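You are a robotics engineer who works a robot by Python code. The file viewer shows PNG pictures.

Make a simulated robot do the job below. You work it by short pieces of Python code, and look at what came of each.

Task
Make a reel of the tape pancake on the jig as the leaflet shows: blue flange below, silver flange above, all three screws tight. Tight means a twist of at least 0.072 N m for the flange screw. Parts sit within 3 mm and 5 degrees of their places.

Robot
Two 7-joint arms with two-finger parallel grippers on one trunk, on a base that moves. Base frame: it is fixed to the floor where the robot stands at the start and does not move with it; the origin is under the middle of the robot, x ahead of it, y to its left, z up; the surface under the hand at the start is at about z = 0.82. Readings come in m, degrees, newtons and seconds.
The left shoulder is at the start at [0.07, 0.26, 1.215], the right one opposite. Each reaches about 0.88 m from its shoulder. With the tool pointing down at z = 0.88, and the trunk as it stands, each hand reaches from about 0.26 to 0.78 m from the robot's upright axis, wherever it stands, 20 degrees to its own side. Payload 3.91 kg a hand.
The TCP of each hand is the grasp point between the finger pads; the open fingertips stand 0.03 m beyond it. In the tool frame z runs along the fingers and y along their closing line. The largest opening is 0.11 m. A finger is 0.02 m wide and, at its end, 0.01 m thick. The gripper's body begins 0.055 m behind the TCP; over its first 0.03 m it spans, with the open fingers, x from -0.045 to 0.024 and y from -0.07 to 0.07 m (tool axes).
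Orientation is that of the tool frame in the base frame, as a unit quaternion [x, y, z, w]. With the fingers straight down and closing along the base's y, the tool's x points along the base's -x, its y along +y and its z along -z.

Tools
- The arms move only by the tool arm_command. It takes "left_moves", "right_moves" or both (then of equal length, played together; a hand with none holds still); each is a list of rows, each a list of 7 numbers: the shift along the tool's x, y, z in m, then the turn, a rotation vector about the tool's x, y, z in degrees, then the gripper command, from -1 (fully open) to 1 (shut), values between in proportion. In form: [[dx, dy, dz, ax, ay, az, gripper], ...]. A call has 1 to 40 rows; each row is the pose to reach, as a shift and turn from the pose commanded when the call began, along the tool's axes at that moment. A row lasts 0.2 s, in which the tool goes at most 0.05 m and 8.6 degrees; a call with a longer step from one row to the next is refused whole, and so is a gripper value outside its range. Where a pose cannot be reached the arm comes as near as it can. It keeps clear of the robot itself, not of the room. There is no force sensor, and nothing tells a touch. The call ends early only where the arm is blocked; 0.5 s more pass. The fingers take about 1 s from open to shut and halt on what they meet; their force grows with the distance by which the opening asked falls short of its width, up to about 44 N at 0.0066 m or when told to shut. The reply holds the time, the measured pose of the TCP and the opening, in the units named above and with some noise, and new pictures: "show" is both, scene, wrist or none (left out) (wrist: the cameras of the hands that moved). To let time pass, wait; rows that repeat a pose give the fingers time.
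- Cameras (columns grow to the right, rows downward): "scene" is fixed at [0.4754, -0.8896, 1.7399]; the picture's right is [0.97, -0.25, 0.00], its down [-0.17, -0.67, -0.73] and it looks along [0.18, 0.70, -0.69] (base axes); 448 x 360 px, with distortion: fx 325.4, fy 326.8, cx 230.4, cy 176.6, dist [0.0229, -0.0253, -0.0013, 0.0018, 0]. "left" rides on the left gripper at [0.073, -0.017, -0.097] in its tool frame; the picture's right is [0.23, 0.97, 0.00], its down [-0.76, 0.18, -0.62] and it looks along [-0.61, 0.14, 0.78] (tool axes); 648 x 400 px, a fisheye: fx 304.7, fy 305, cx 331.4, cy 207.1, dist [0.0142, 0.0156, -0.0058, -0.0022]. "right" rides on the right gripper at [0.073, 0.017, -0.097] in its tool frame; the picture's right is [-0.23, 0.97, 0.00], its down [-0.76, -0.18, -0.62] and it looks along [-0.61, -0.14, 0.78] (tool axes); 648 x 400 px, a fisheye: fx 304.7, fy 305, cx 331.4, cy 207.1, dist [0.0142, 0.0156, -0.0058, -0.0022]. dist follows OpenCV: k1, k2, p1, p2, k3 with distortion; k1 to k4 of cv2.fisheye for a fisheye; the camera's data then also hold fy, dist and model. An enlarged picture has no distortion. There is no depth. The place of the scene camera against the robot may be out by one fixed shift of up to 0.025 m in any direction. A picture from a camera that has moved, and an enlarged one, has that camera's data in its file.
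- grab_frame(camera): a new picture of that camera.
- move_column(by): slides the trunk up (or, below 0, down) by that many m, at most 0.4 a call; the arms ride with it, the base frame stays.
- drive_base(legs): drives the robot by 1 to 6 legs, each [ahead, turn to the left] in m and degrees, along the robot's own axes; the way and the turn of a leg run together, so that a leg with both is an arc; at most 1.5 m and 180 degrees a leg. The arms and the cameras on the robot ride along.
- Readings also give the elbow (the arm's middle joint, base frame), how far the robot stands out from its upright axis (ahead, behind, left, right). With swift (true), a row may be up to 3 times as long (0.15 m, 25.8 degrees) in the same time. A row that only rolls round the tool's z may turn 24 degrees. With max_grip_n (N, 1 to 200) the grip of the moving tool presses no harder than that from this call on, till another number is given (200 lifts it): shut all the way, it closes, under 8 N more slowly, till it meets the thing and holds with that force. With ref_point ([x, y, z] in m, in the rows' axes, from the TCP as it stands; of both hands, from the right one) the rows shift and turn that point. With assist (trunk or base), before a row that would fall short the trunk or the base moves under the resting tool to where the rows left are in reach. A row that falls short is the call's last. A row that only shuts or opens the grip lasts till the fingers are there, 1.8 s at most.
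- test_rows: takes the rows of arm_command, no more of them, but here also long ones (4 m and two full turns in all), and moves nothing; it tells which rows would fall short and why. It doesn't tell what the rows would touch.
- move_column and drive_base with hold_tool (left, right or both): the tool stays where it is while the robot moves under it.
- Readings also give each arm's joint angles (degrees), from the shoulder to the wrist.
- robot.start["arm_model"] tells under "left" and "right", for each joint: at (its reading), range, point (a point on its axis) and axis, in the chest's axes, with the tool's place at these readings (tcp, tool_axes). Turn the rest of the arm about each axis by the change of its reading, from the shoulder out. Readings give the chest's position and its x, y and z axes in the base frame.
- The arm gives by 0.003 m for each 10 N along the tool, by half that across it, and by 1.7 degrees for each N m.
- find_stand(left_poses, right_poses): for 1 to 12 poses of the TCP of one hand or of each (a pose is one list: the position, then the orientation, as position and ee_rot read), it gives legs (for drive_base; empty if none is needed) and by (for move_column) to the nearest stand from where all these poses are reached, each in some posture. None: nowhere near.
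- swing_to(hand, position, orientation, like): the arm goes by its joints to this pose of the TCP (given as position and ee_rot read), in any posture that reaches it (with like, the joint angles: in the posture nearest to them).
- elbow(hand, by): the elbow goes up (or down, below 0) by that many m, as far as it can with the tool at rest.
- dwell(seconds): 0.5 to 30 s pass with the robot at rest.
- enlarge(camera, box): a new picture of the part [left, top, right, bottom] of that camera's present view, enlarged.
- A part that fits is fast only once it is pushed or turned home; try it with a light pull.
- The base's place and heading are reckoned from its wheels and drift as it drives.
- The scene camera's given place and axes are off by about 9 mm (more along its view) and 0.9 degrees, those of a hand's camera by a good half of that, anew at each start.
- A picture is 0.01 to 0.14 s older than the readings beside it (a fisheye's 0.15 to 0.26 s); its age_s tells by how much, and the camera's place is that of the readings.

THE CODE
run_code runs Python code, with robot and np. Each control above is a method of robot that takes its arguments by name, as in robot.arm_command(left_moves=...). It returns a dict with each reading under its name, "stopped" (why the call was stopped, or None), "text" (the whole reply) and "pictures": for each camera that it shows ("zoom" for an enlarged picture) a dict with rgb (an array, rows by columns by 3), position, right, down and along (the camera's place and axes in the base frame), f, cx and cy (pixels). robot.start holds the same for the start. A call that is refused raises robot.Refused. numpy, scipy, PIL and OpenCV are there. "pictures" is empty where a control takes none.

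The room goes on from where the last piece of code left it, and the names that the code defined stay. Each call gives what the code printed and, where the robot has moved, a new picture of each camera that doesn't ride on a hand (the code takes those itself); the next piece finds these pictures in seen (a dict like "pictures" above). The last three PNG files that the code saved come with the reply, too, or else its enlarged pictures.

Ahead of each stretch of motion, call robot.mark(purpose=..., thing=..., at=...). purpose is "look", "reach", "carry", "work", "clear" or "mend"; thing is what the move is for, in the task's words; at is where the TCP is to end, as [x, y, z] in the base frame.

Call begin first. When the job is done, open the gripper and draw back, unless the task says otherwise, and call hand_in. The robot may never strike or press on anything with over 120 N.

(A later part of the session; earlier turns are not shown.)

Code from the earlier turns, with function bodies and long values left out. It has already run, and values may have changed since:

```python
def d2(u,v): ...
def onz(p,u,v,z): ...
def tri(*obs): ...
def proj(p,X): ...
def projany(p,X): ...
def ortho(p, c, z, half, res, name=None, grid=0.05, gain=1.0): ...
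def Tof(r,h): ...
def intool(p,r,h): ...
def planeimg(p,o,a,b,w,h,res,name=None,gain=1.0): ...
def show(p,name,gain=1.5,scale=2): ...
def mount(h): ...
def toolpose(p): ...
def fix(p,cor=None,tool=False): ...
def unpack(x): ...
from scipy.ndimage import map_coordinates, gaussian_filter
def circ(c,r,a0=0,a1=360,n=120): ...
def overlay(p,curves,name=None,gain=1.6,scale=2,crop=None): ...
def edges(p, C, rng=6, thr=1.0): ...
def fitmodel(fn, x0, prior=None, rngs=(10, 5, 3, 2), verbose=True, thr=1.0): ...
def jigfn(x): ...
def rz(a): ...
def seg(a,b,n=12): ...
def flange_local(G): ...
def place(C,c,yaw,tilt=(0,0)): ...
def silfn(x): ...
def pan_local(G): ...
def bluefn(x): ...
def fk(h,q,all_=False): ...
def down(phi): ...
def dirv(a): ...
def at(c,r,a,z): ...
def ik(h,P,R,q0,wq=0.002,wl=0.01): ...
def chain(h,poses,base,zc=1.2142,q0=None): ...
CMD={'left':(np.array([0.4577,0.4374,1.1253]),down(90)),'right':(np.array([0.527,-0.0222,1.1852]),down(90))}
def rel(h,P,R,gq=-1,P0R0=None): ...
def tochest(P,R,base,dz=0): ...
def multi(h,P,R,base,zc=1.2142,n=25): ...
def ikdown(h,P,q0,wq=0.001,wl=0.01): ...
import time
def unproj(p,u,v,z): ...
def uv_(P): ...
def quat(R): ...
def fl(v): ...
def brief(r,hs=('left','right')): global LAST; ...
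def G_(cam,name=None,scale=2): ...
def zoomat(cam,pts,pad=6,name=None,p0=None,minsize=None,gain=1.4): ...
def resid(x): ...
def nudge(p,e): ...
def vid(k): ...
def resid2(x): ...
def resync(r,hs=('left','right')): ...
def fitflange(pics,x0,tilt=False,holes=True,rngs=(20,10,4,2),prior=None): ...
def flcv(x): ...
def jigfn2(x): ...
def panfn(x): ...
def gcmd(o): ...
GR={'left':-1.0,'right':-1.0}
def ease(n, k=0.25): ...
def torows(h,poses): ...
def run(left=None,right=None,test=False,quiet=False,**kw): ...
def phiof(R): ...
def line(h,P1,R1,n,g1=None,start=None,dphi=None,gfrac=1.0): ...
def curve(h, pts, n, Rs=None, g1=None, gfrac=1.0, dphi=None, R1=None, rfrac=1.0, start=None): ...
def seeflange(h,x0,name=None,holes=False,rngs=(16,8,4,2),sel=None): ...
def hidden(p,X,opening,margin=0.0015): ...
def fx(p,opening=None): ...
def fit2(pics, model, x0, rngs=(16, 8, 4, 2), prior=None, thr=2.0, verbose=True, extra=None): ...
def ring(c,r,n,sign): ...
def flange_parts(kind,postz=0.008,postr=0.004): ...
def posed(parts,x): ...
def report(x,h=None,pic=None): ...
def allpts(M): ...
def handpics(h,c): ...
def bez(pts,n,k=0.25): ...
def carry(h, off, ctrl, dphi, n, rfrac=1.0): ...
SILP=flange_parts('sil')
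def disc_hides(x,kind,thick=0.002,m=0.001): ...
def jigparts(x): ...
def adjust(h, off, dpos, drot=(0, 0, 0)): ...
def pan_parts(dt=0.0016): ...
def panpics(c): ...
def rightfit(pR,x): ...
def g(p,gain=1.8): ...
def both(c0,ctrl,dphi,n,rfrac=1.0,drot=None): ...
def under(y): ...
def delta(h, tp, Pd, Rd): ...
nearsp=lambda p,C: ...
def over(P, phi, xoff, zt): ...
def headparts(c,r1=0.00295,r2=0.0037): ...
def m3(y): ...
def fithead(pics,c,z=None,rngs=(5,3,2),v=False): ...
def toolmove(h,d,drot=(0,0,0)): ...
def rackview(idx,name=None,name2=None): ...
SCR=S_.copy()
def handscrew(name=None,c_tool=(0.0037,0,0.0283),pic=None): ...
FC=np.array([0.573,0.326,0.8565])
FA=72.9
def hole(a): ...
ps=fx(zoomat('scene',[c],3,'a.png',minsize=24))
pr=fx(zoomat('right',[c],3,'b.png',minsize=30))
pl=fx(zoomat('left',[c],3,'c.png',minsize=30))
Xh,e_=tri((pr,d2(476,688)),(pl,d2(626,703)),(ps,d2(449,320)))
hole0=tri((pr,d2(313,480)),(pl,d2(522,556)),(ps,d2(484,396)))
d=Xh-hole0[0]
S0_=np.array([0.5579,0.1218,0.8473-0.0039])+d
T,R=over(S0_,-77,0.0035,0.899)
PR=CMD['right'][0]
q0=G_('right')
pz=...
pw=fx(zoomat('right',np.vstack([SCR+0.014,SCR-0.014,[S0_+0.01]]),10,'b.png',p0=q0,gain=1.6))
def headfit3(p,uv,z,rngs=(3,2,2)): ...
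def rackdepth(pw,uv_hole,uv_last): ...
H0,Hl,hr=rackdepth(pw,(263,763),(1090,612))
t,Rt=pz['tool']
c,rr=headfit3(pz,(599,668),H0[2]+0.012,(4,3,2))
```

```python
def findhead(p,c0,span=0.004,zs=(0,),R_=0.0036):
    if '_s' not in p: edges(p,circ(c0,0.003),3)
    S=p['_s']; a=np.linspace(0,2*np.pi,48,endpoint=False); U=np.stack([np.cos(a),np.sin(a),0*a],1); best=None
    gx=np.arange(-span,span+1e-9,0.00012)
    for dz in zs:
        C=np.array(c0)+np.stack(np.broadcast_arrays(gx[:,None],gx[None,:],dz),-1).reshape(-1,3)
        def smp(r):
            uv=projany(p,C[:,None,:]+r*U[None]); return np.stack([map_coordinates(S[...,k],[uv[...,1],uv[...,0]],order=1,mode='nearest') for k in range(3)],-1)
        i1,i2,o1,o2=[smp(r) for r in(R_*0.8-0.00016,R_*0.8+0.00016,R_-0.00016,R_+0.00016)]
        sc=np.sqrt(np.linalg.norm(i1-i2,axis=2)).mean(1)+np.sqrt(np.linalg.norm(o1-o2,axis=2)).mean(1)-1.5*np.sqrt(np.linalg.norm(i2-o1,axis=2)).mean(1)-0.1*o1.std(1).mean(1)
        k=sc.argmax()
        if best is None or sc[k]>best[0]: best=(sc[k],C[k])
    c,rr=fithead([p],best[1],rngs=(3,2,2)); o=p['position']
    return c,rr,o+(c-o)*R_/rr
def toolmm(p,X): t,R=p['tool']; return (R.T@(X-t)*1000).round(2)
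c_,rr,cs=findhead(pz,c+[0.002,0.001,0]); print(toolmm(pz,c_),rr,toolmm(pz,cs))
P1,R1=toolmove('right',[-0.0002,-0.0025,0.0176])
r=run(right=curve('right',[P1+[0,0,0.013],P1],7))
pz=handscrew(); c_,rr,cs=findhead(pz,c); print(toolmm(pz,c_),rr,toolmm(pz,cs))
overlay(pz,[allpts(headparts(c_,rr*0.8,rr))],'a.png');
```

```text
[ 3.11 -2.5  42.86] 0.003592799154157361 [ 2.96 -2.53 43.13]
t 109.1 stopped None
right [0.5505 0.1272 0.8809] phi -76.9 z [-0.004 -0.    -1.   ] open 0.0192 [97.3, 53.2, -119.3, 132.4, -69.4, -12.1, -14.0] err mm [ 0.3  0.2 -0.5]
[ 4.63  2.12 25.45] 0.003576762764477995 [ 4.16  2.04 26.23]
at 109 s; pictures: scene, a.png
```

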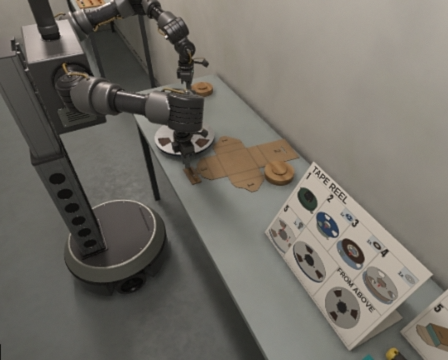

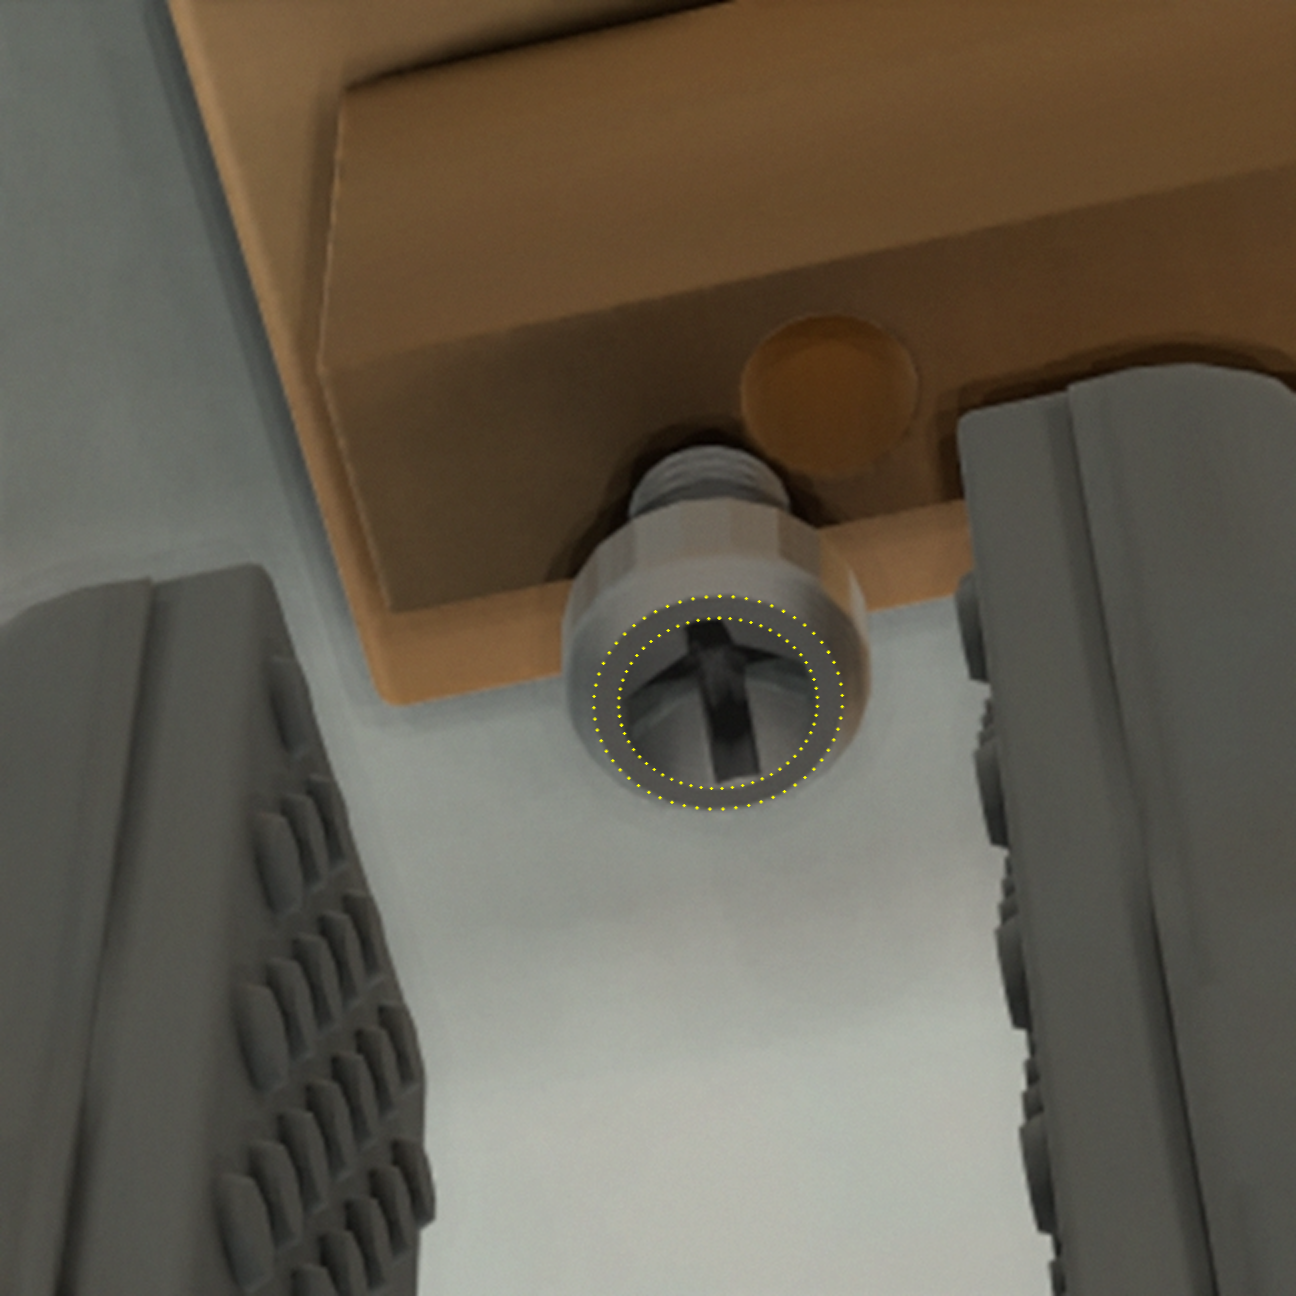

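```python
P1,R1=toolmove('right',[0.0006,0.0019,0.0003])
r=run(right=line('right',P1,R1,3))
for i in range(2):
    pz=handscrew(); c_,rr,cs=findhead(pz,c); print(toolmm(pz,c_),rr,toolmm(pz,cs),pz['tool'][0],pz['age_s'])
overlay(pz,[allpts(headparts(c_,rr*0.8,rr))],'a.png');
```

```text
t 109.8 stopped None
right [0.5511 0.1243 0.8796] phi -76.9 z [-0.002 -0.    -1.   ] open 0.0192 [97.3, 53.4, -119.3, 132.2, -69.4, -12.0, -14.5] err mm [-0.1 -1.  -1.5]
[ 4.37  1.76 24.47] 0.003569591468410702 [ 3.75  1.65 25.47] [0.5515 0.1252 0.8815] 0.221
[ 4.37  1.76 24.47] 0.0035682423977524223 [ 3.72  1.64 25.52] [0.5515 0.1252 0.8815] 0.221
at 110 s; pictures: scene, a.png
```

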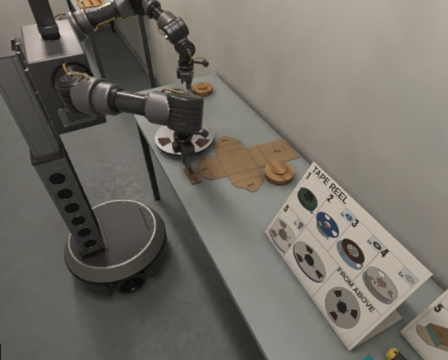

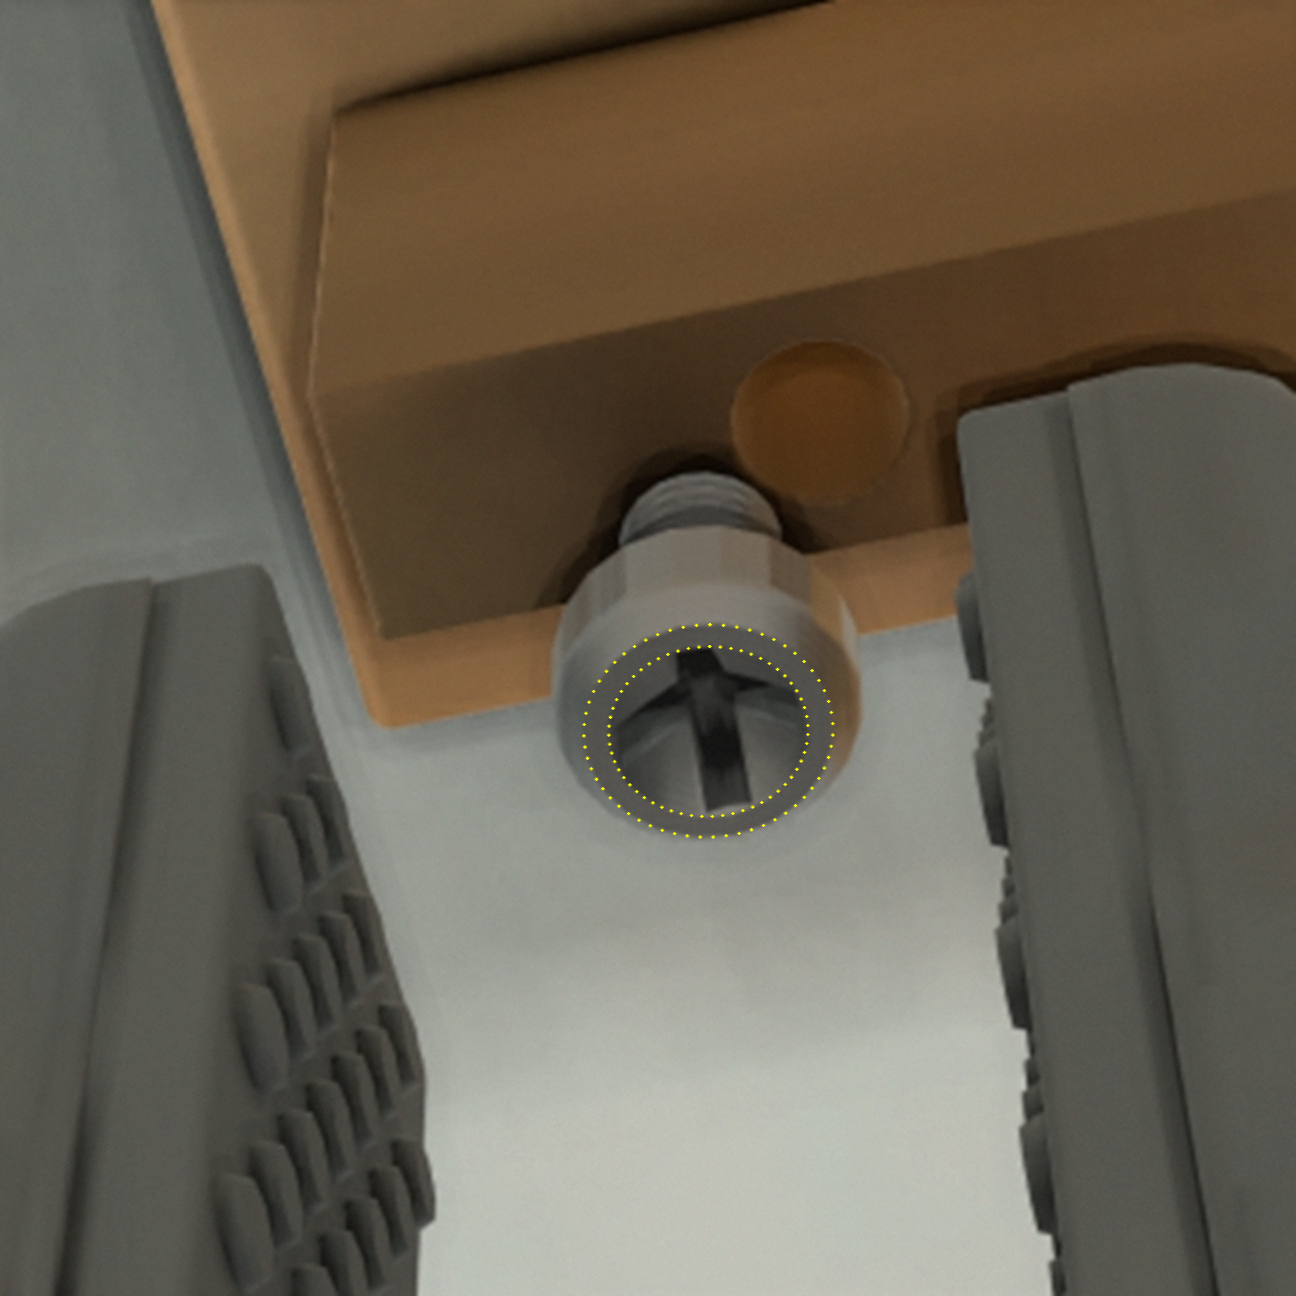

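```python
time.sleep(0.7)
pz=handscrew(); c_,rr,cs=findhead(pz,c); print(toolmm(pz,c_),rr,toolmm(pz,cs),pz['tool'][0],pz['age_s'])
overlay(pz,[allpts(headparts(c_,rr*0.8,rr))],'a.png');
```

```text
[ 4.37  1.76 24.47] 0.0035686204043290557 [ 3.73  1.65 25.51] [0.5515 0.1252 0.8815] 0.221
at 110 s; pictures: a.png
```

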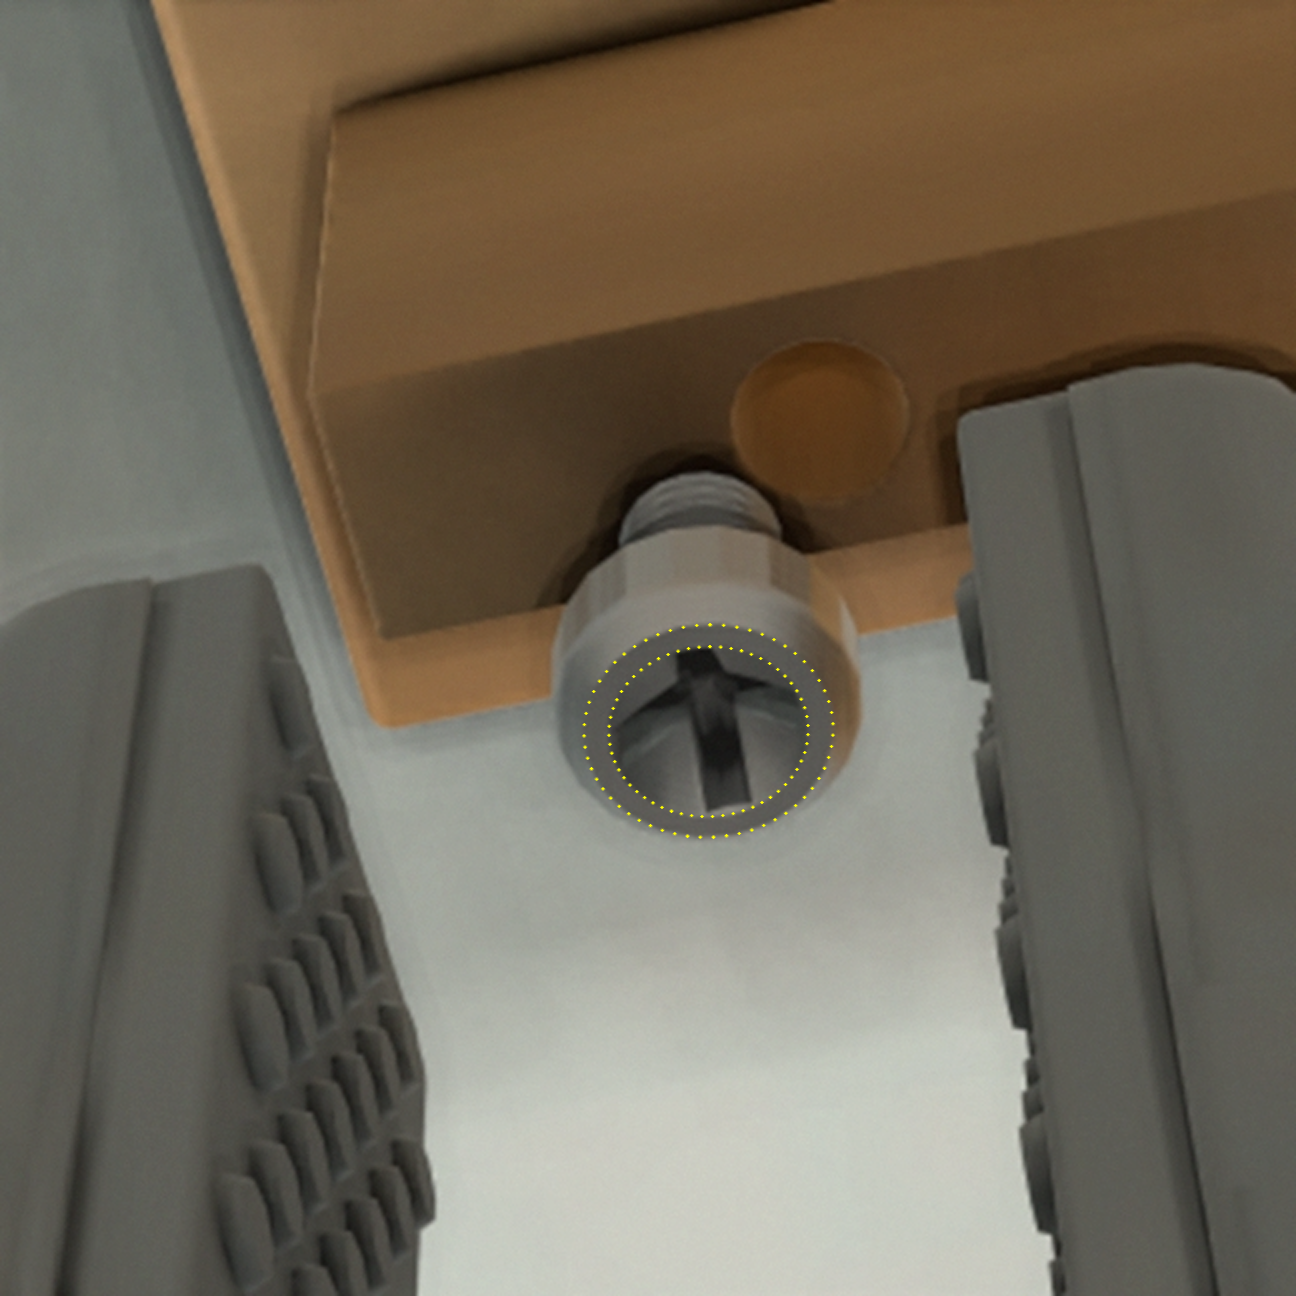

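```python
r=robot.dwell(seconds=0.5); brief(r,['right'])
pz=handscrew(); c_,rr,cs=findhead(pz,c); print(toolmm(pz,c_),rr,toolmm(pz,cs),pz['tool'][0],pz['age_s'])
overlay(pz,[allpts(headparts(c_,rr*0.8,rr))],'a.png');
```

```text
t 110.3 stopped None
right [0.5511 0.1244 0.8796] phi -76.9 z [-0.002 -0.    -1.   ] open 0.0192 [97.3, 53.4, -119.3, 132.2, -69.4, -12.1, -14.5] err mm [-0.1 -0.9 -1.5]
[ 3.79  0.67 24.56] 0.0035769193389515036 [ 3.32  0.58 25.33] [0.5514 0.1252 0.8816] 0.231
at 110 s; pictures: scene, a.png
```

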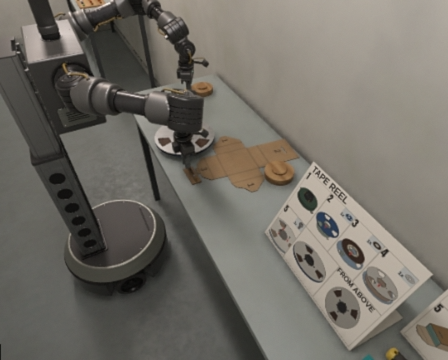

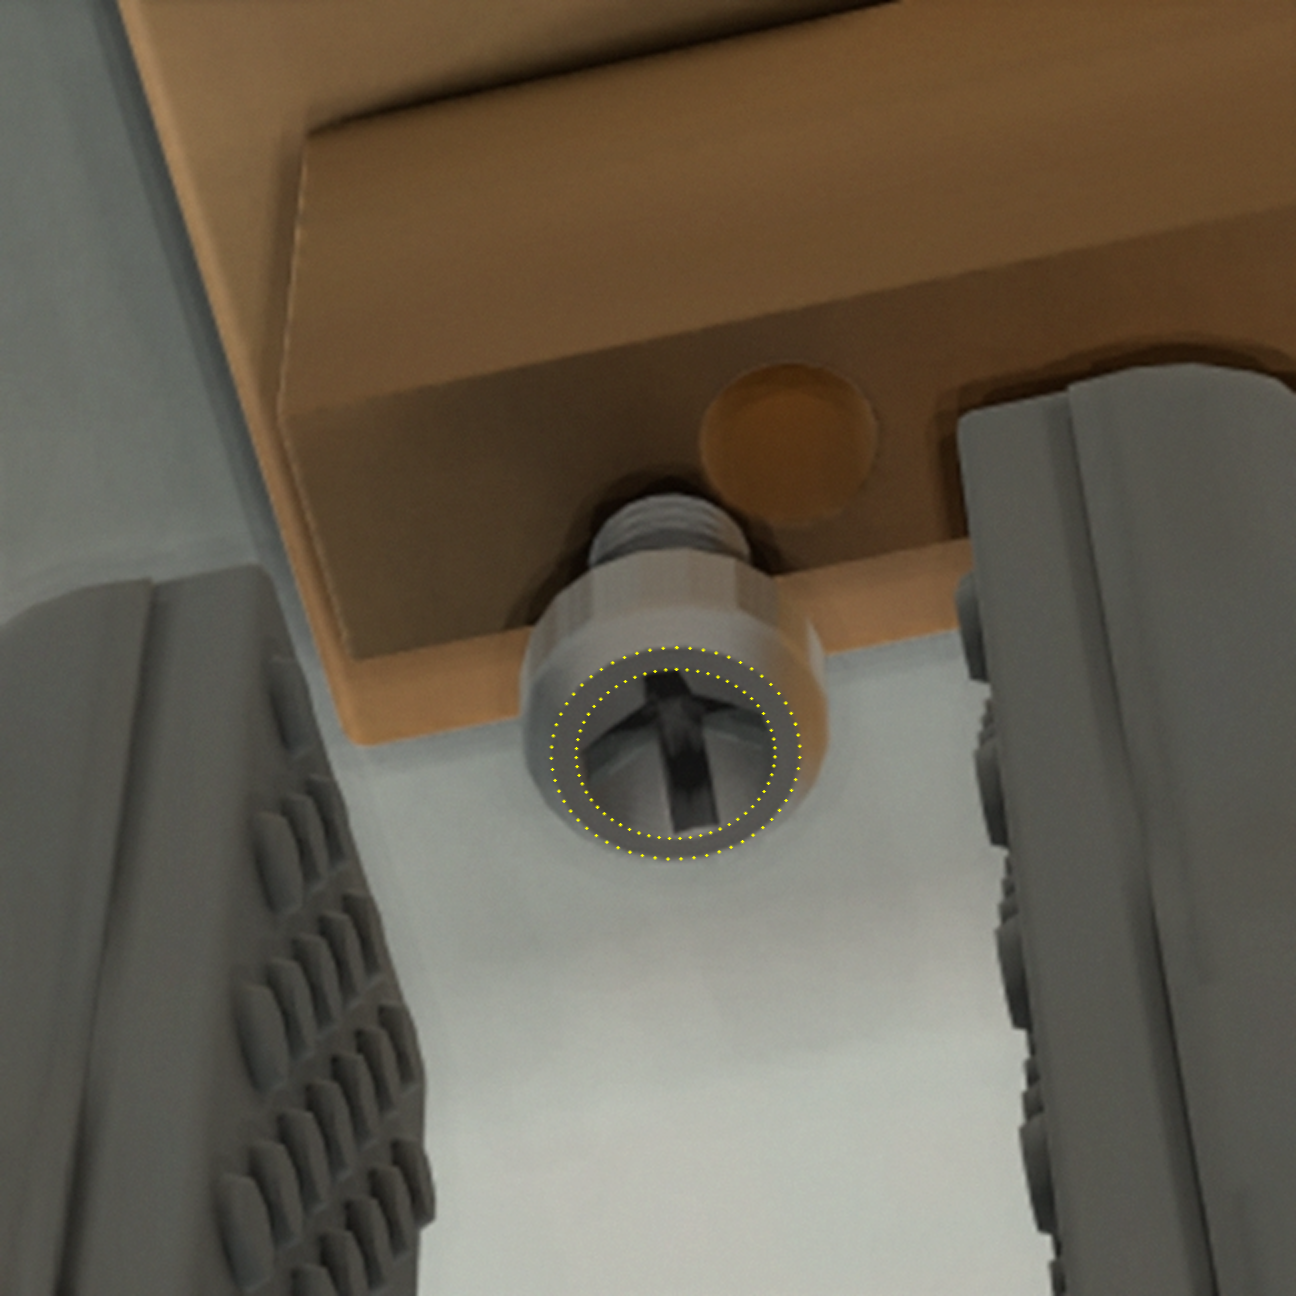

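```python
def settle():
    r=robot.dwell(seconds=0.5); global LAST; LAST=r; return r
P1,R1=toolmove('right',[0,0.0005,0])
r=run(right=[(P1,R1,GR['right']),(P1,R1,1.0)],max_grip_n=7); settle()
pz=handscrew(); c_,rr,cs=findhead(pz,c_,0.002); print(toolmm(pz,c_),rr,toolmm(pz,cs),LAST['right_opening'])
overlay(pz,[allpts(headparts(c_,rr*0.8,rr))],'a.png');
```

```text
t 111.6 stopped None
right [0.5527 0.1239 0.8813] phi -76.8 z [-0.004 -0.    -1.   ] open 0.0084 [97.2, 53.7, -119.3, 132.0, -69.3, -12.0, -15.0] err mm [ 1.4 -0.9  0.2]
[ 3.68  0.01 23.38] 0.0035600669163784225 [ 2.86 -0.16 24.7 ] 0.0084
at 112 s; pictures: scene, a.png
```

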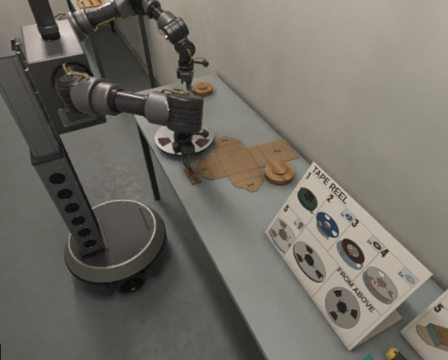

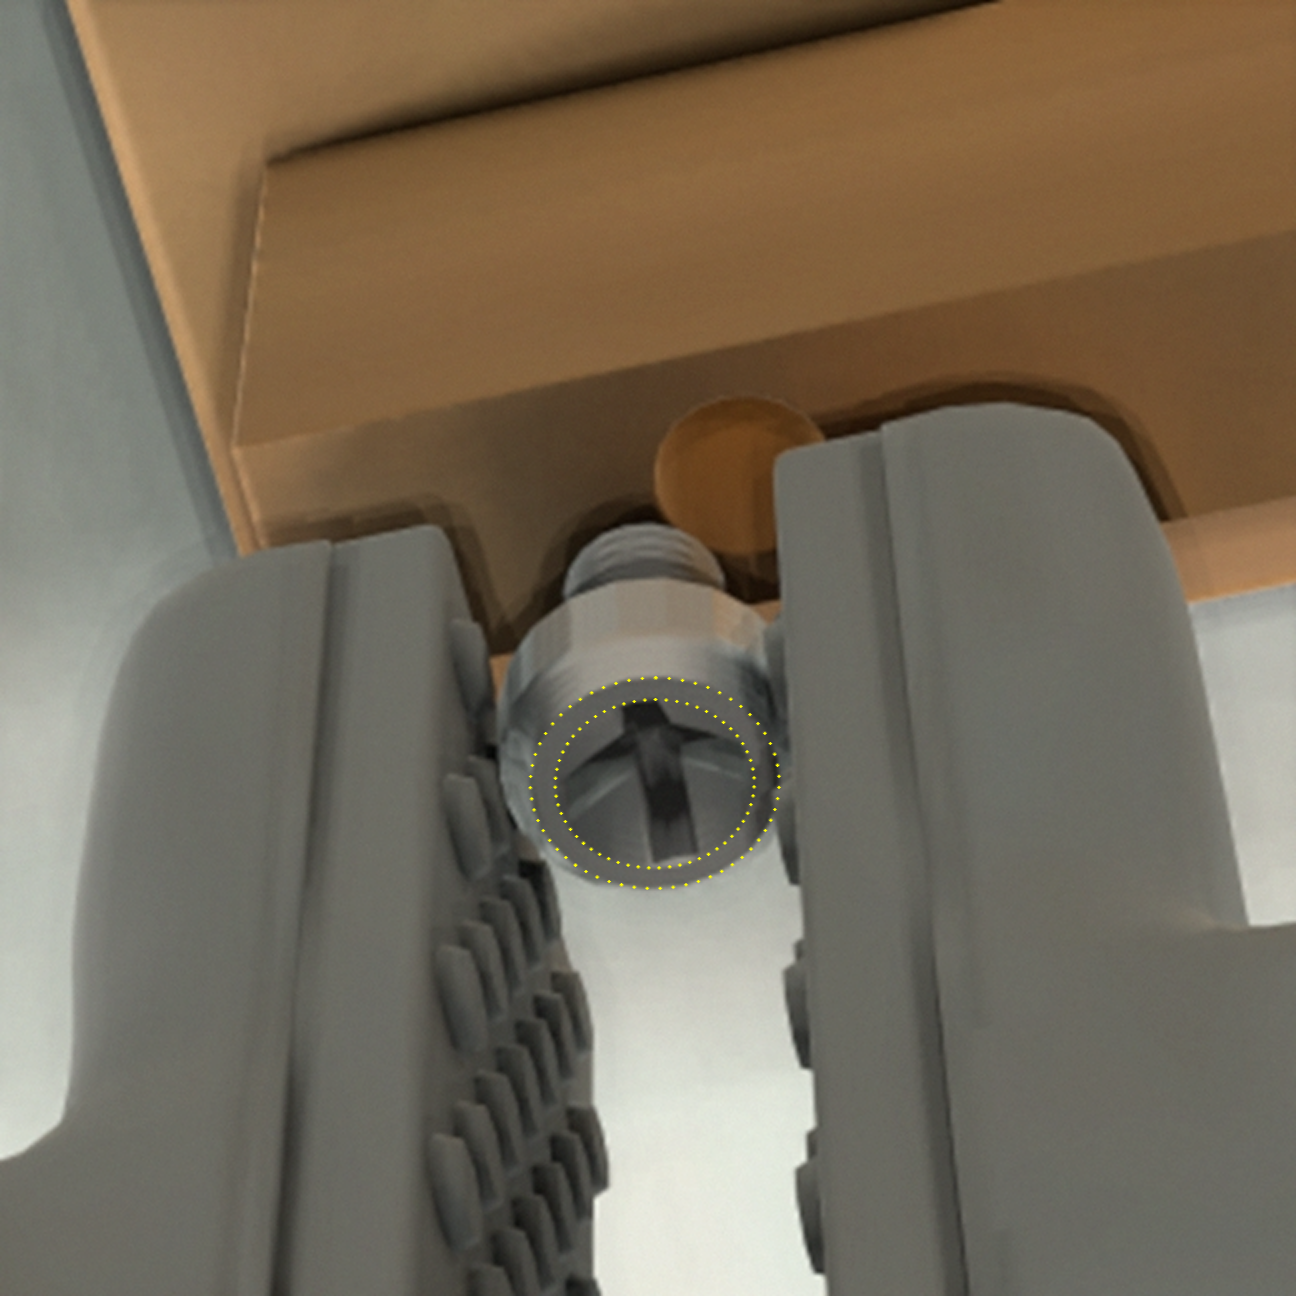

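```python
P,R=CMD['right']
robot.mark(purpose='carry',thing='flange screw',at=fl(hole(192.9)+[0,0,0.034]))
r=run(right=line('right',P+[0,0,0.012],R,4)); settle()
def inhand(name='a.png',guess=(0.003,0,0.0245),span=0.003):
    pz=handscrew(); t,Rt=pz['tool']; c_,rr,cs=findhead(pz,t+Rt@np.array(guess),span); print('head',toolmm(pz,c_),'r',round(rr*1000,3),'by size',toolmm(pz,cs),'open',LAST['right_opening'])
    overlay(pz,[allpts(headparts(c_,rr*0.8,rr)),circ(c_-[0,0,0.0039],0.0045,n=40),circ(c_-[0,0,0.011],0.0025,n=24)],name); return pz,c_
pz,c_=inhand()
```

```text
t 113.3 stopped None
right [0.5502 0.1235 0.8934] phi -76.8 z [-0.002 -0.    -1.   ] open 0.0084 [99.1, 54.0, -118.6, 133.3, -70.7, -10.2, -13.7] err mm [-1.1 -1.3  0.3]
head [ 2.95 -0.1  24.5 ] r 3.628 by size [ 3.53  0.02 23.57] open 0.0084
at 114 s; pictures: scene, a.png
```

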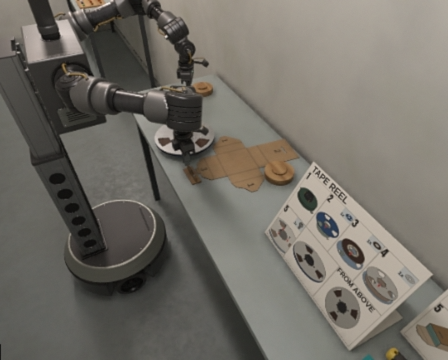

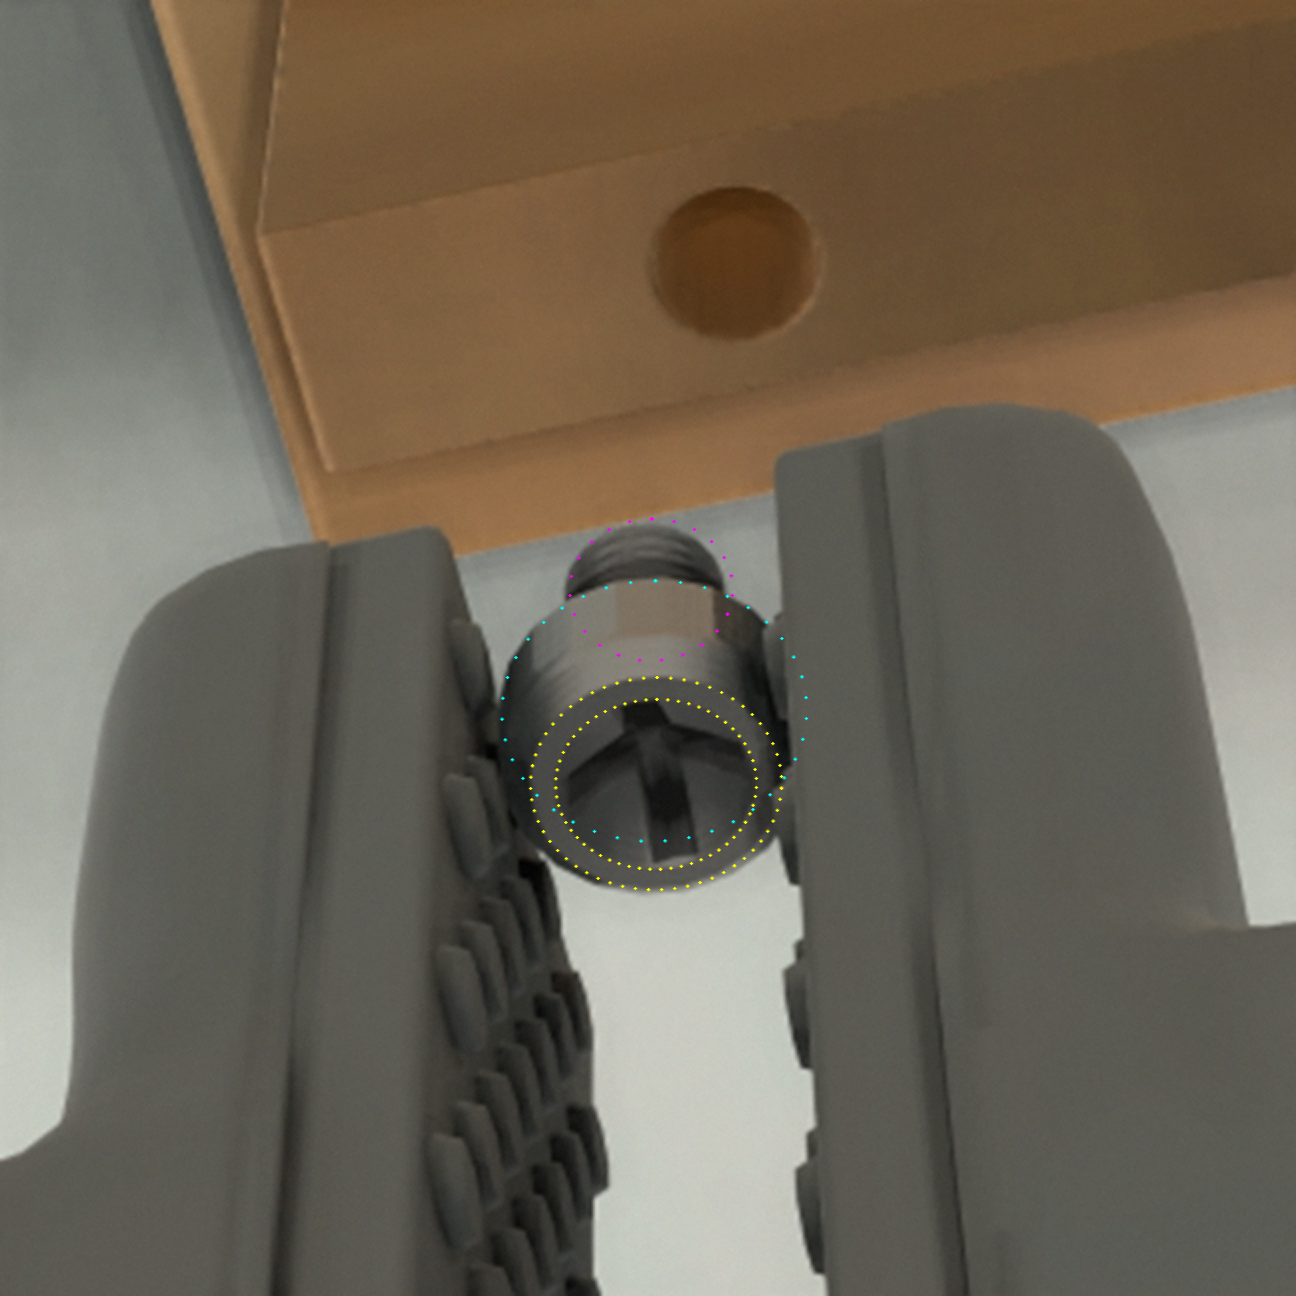

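```python
TIP=np.array([0.00295,-0.0003,0.0365])
def tipto(P,phi,tip): R=down(phi); return np.array(P)-R@tip,R
T,R=tipto(hole(192.9)+[0,0,0.010],-77,TIP); PR=CMD['right'][0]
r=run(right=curve('right',[PR+[0,0,0.03],T+[-0.003,-0.01,0.025],T],14,R1=R)); settle()
def holefit(a,name='b.png',h='right'):
    q0=G_(h); t,Rt=toolpose(q0)
    pics=[fx(zoomat(h,circ(FC,0.06),4,p0=q0)),fx(zoomat(h,circ(FC+0.09*dirv(a),0.045),4,p0=q0)),fx(q0)]
    x=fit2(pics,lambda x:posed(SILP[:1]+[(C,N) for C,N in SILP[2:]],x),[*FC,FA/1000,0,0],rngs=(16,8,4,2),extra=nearsp,prior=lambda x:[x[4]/0.003,x[5]/0.003]); report(x)
    X=posed([(np.array([[0.0475*np.cos(np.radians(a-FA)),0.0475*np.sin(np.radians(a-FA)),0]]),None)],x)[0][0][0]
    return X,x,pics
X,x,pics=holefit(192.9)
pz,c_=inhand()
def holeclose(pz,X):
    y=fit2([pz],lambda y:[ring(np.array([y[0],y[1],X[2]]),y[2],80,0)],[X[0],X[1],0.003],rngs=(14,8,4,2),thr=3); return np.array([y[0],y[1],X[2]]),y[2]
Xc,rr=holeclose(pz,X); print('hole',toolmm(pz,X),toolmm(pz,Xc),rr)
overlay(pz,[circ(Xc,rr,n=40),circ(Xc-[0,0,0.002],rr,n=40),circ(Xc-[0,0,0.0027],0.0025,n=40)],'b.png');
```

```text
t 116.9 stopped None
right [0.5237 0.3135 0.9028] phi -76.9 z [-0.004 -0.    -1.   ] open 0.0084 [97.5, 19.8, -112.2, 128.7, -70.1, -6.3, 16.5] err mm [-0.2 -0.9 -0.2]
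  n 308 med 0.27 inl 0.85
world [0.5731 0.3264 0.856 ] yaw 72.87 tilt [ 0.14 -0.05]
head [ 2.95 -0.1  24.5 ] r 3.628 by size [ 3.52  0.02 23.59] open 0.0084
  n 71 med 0.22 inl 0.96
hole [ 3.32 -0.99 48.99] [ 3.2  -1.   48.99] 0.00312003163156073
at 117 s; pictures: scene, a.png, b.png
```

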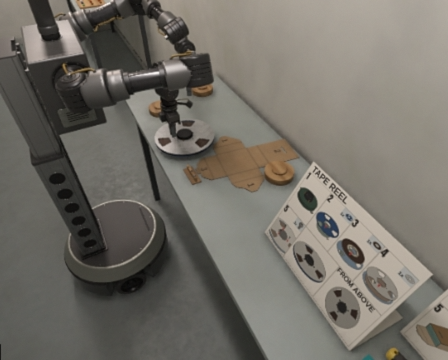

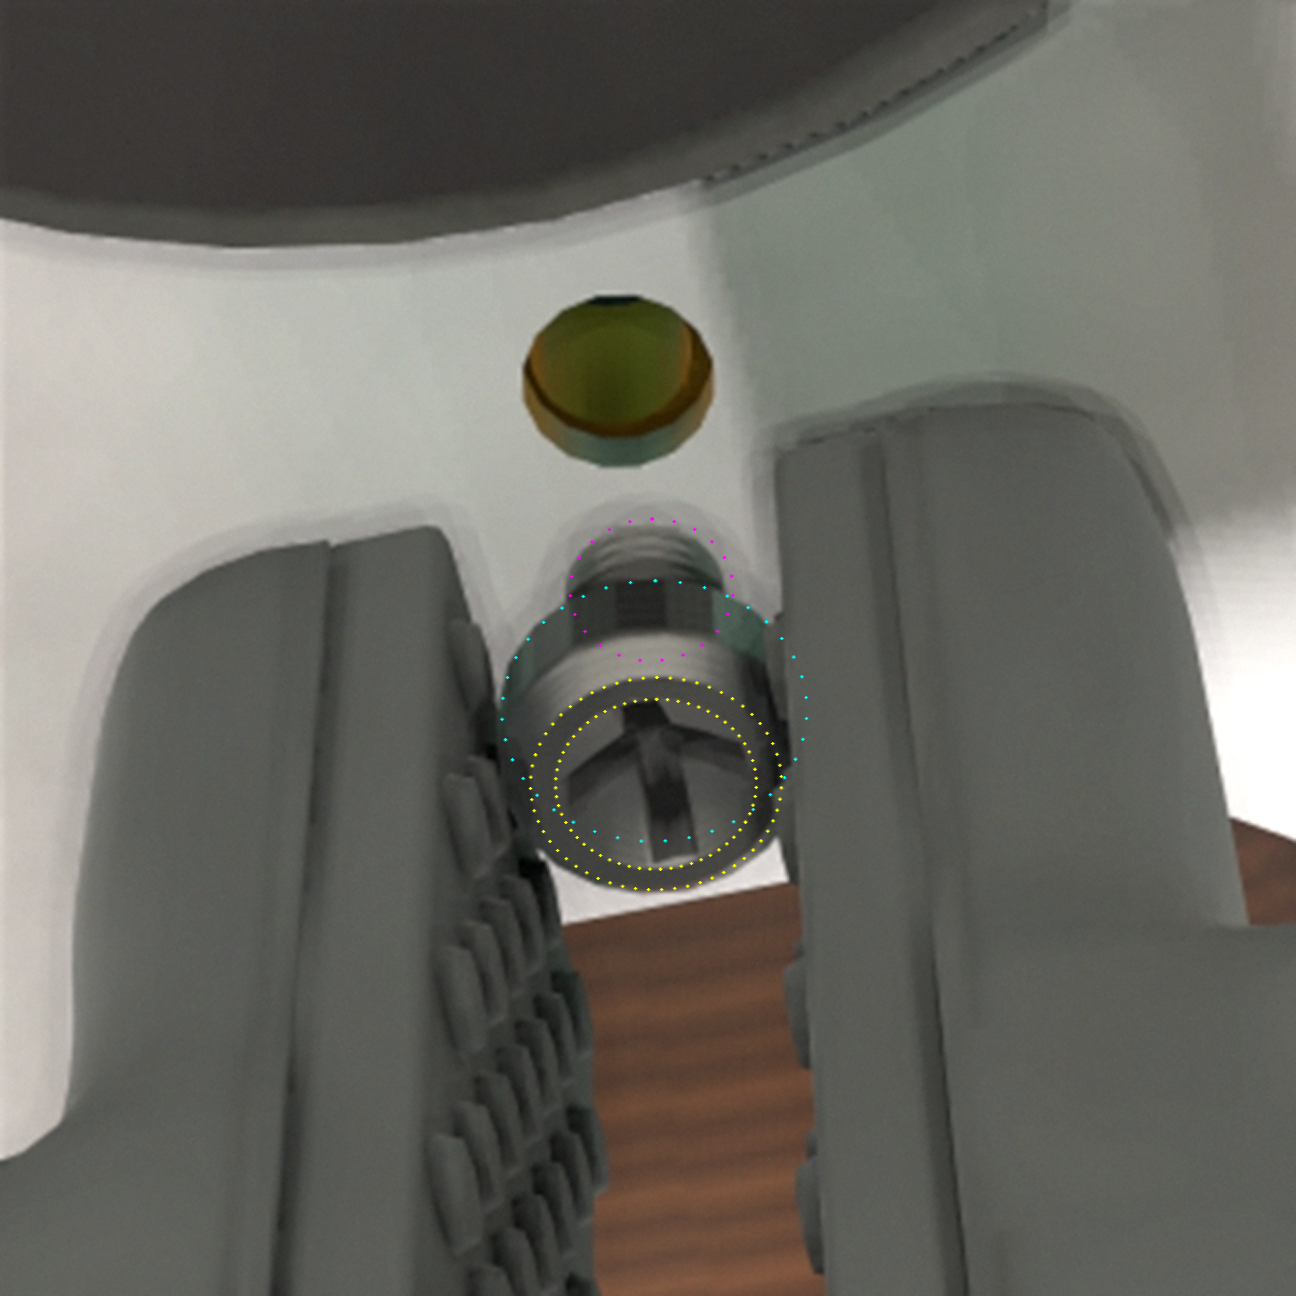

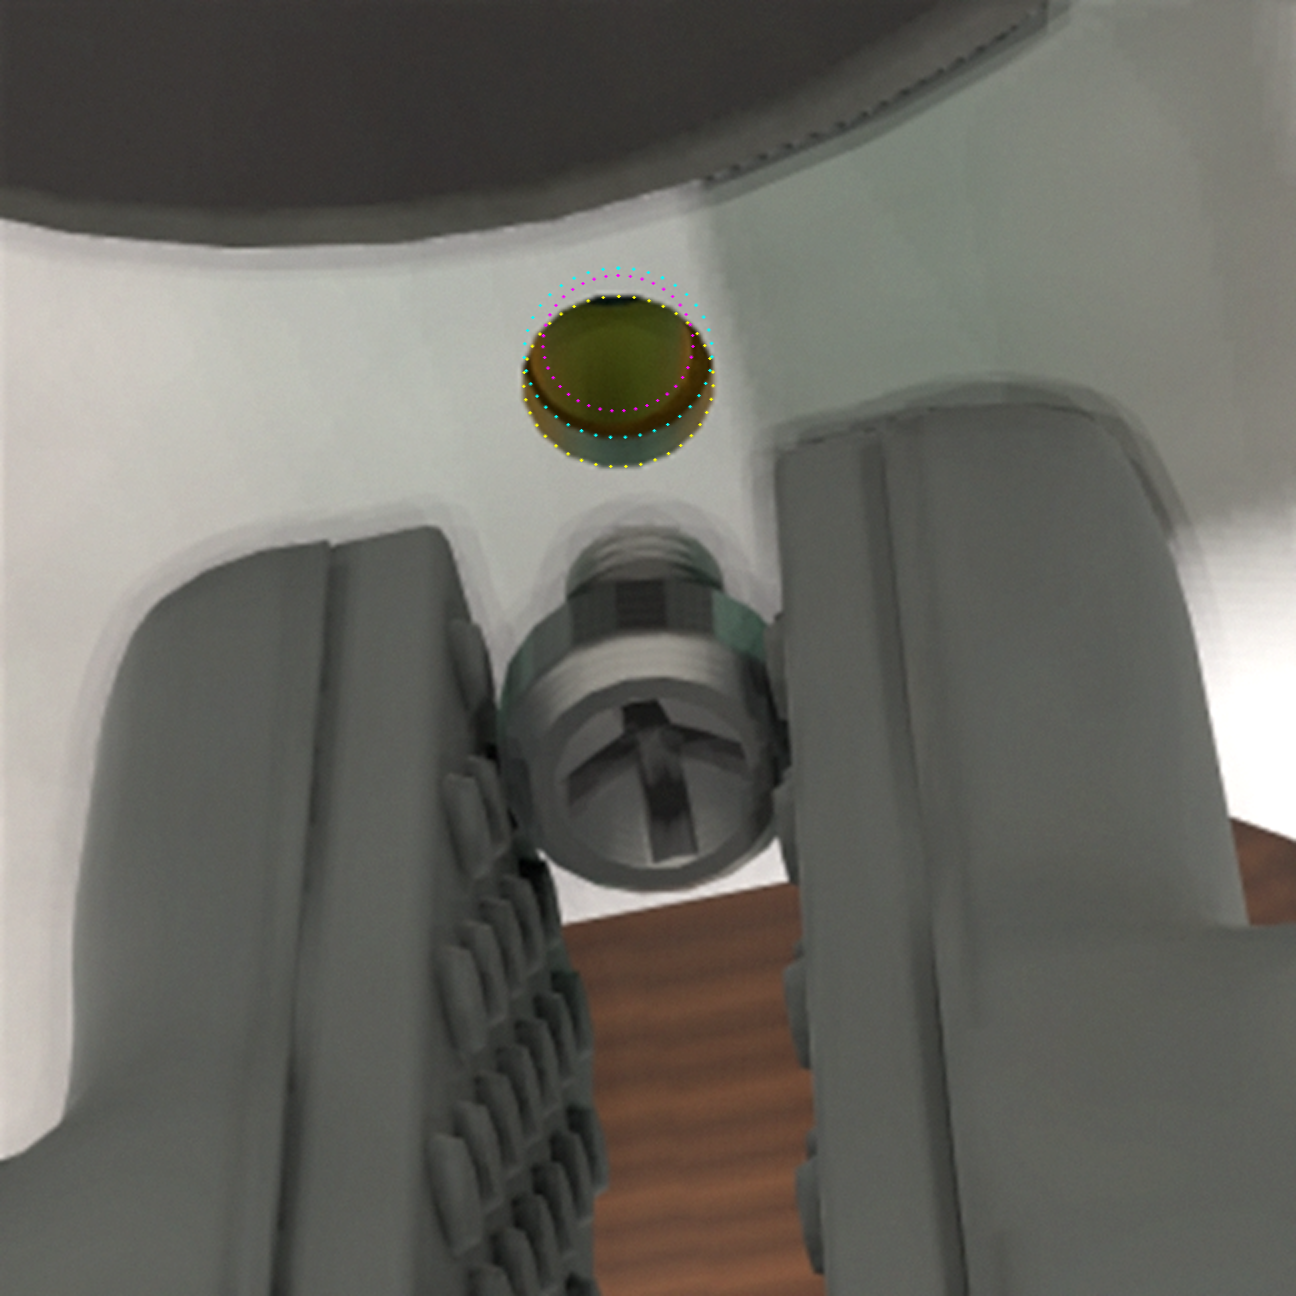

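```python
t,Rt=pz['tool']; tipW=t+Rt@TIP
pl=fx(zoomat('left',[Xc,tipW+[0,0,0.012]],14,minsize=36))
# shift the left view so that the hole agrees, then draw the screw as the right camera has it
y=fit2([pl],lambda y:[ring(np.array([y[0],y[1],Xc[2]]),0.0031,80,0)],Xc[:2]+[-0.0005,-0.0005],rngs=(30,20,8,4,2),thr=3); off=np.r_[y-Xc[:2],0]; print(off*1000)
overlay(pl,[circ(Xc+off,0.0031,n=40),circ(tipW+off+[0,0,0.0007],0.0025,n=30),circ(c_+off,0.0036,n=40),circ(c_+off-[0,0,0.0039],0.0045,n=40)],'a.png',gain=1.8);
```

```text
n 67 med 0.32 inl 0.66
[-0.3757 -0.4578  0.    ]
at 117 s; pictures: a.png
```

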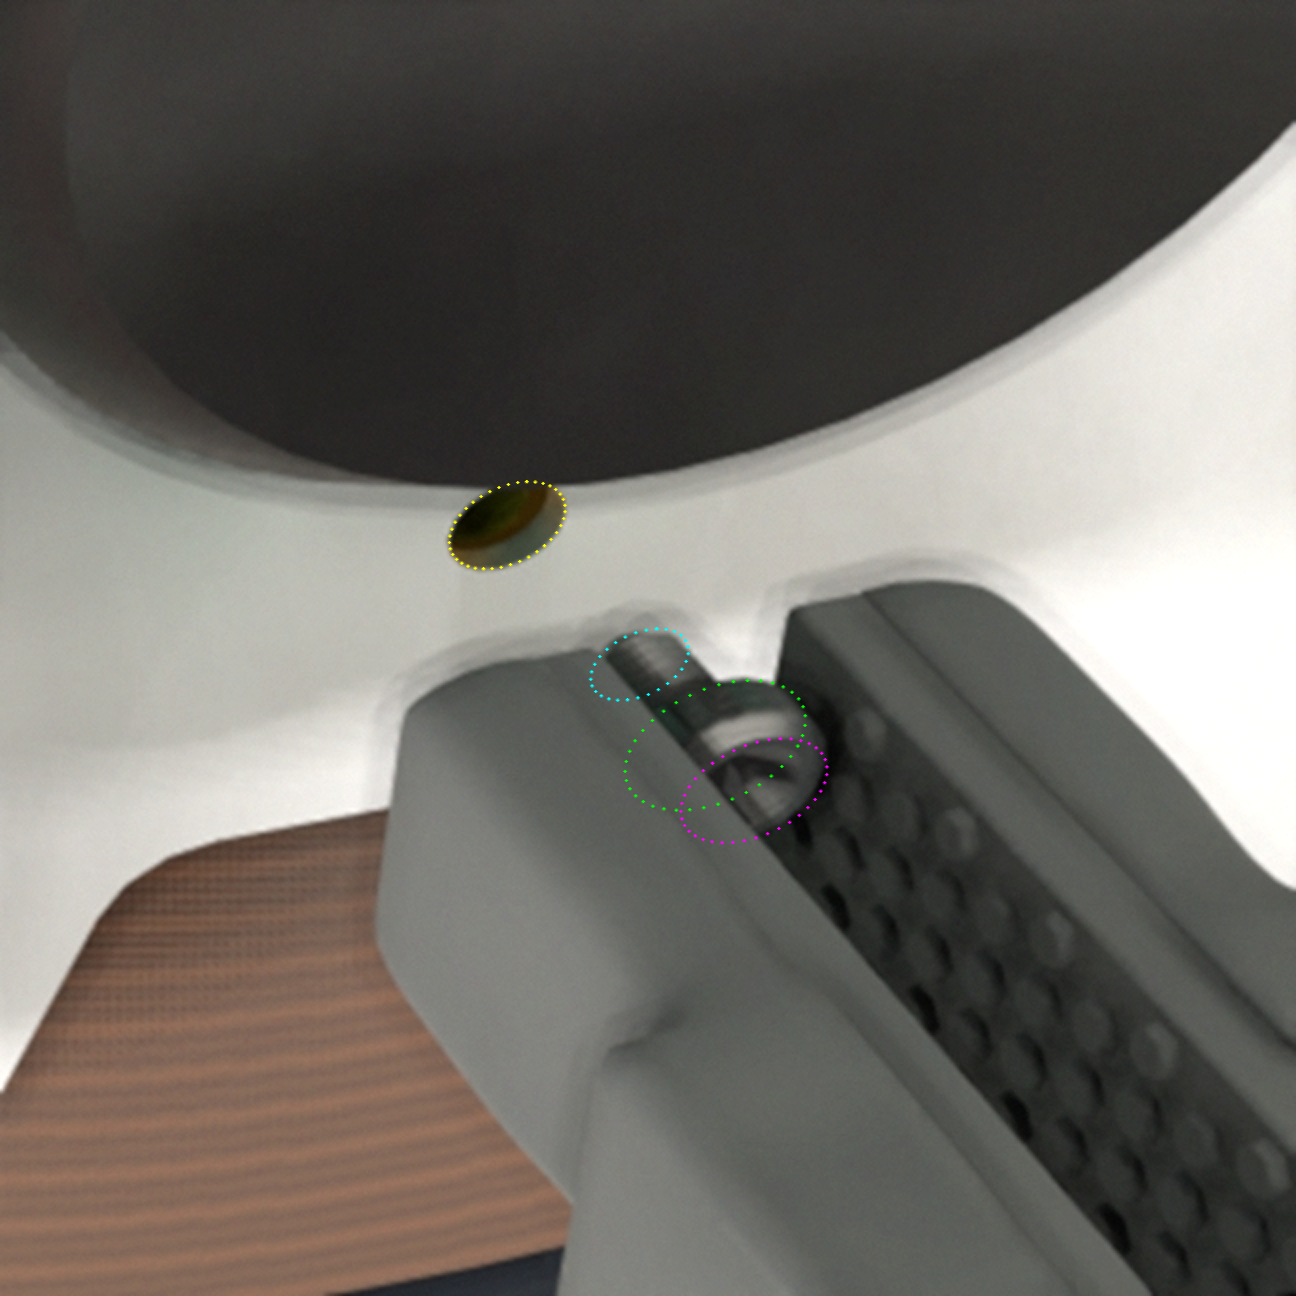

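```python
dpost=Rt@np.array([-0.0002,-0.00025,0])+(Xc-X)   # post centre against the flange model's hole
P1,R1=toolmove('right',[0.00015,-0.00095,0.0105])
r=run(right=curve('right',[P1+[0,0,0.007],P1],5)); settle()
X,x,pics=holefit(192.9); pz,c_=inhand()
print('post in tool',toolmm(pz,X+dpost),'tip',TIP*1000)
```

```text
t 118.7 stopped None
right [0.5247 0.3146 0.8919] phi -76.8 z [-0.004 -0.    -1.   ] open 0.0084 [96.0, 19.5, -112.8, 127.7, -69.9, -7.7, 15.6] err mm [ 0.9 -0.8 -0.6]
  n 294 med 0.24 inl 0.8
world [0.5729 0.3262 0.856 ] yaw 73.03 tilt [0.19 0.04]
head [ 2.97 -0.12 24.5 ] r 3.617 by size [ 3.32 -0.05 23.93] open 0.0084
post in tool [ 2.37 -0.3  38.34] tip [ 2.95 -0.3  36.5 ]
at 119 s; pictures: scene, a.png
```

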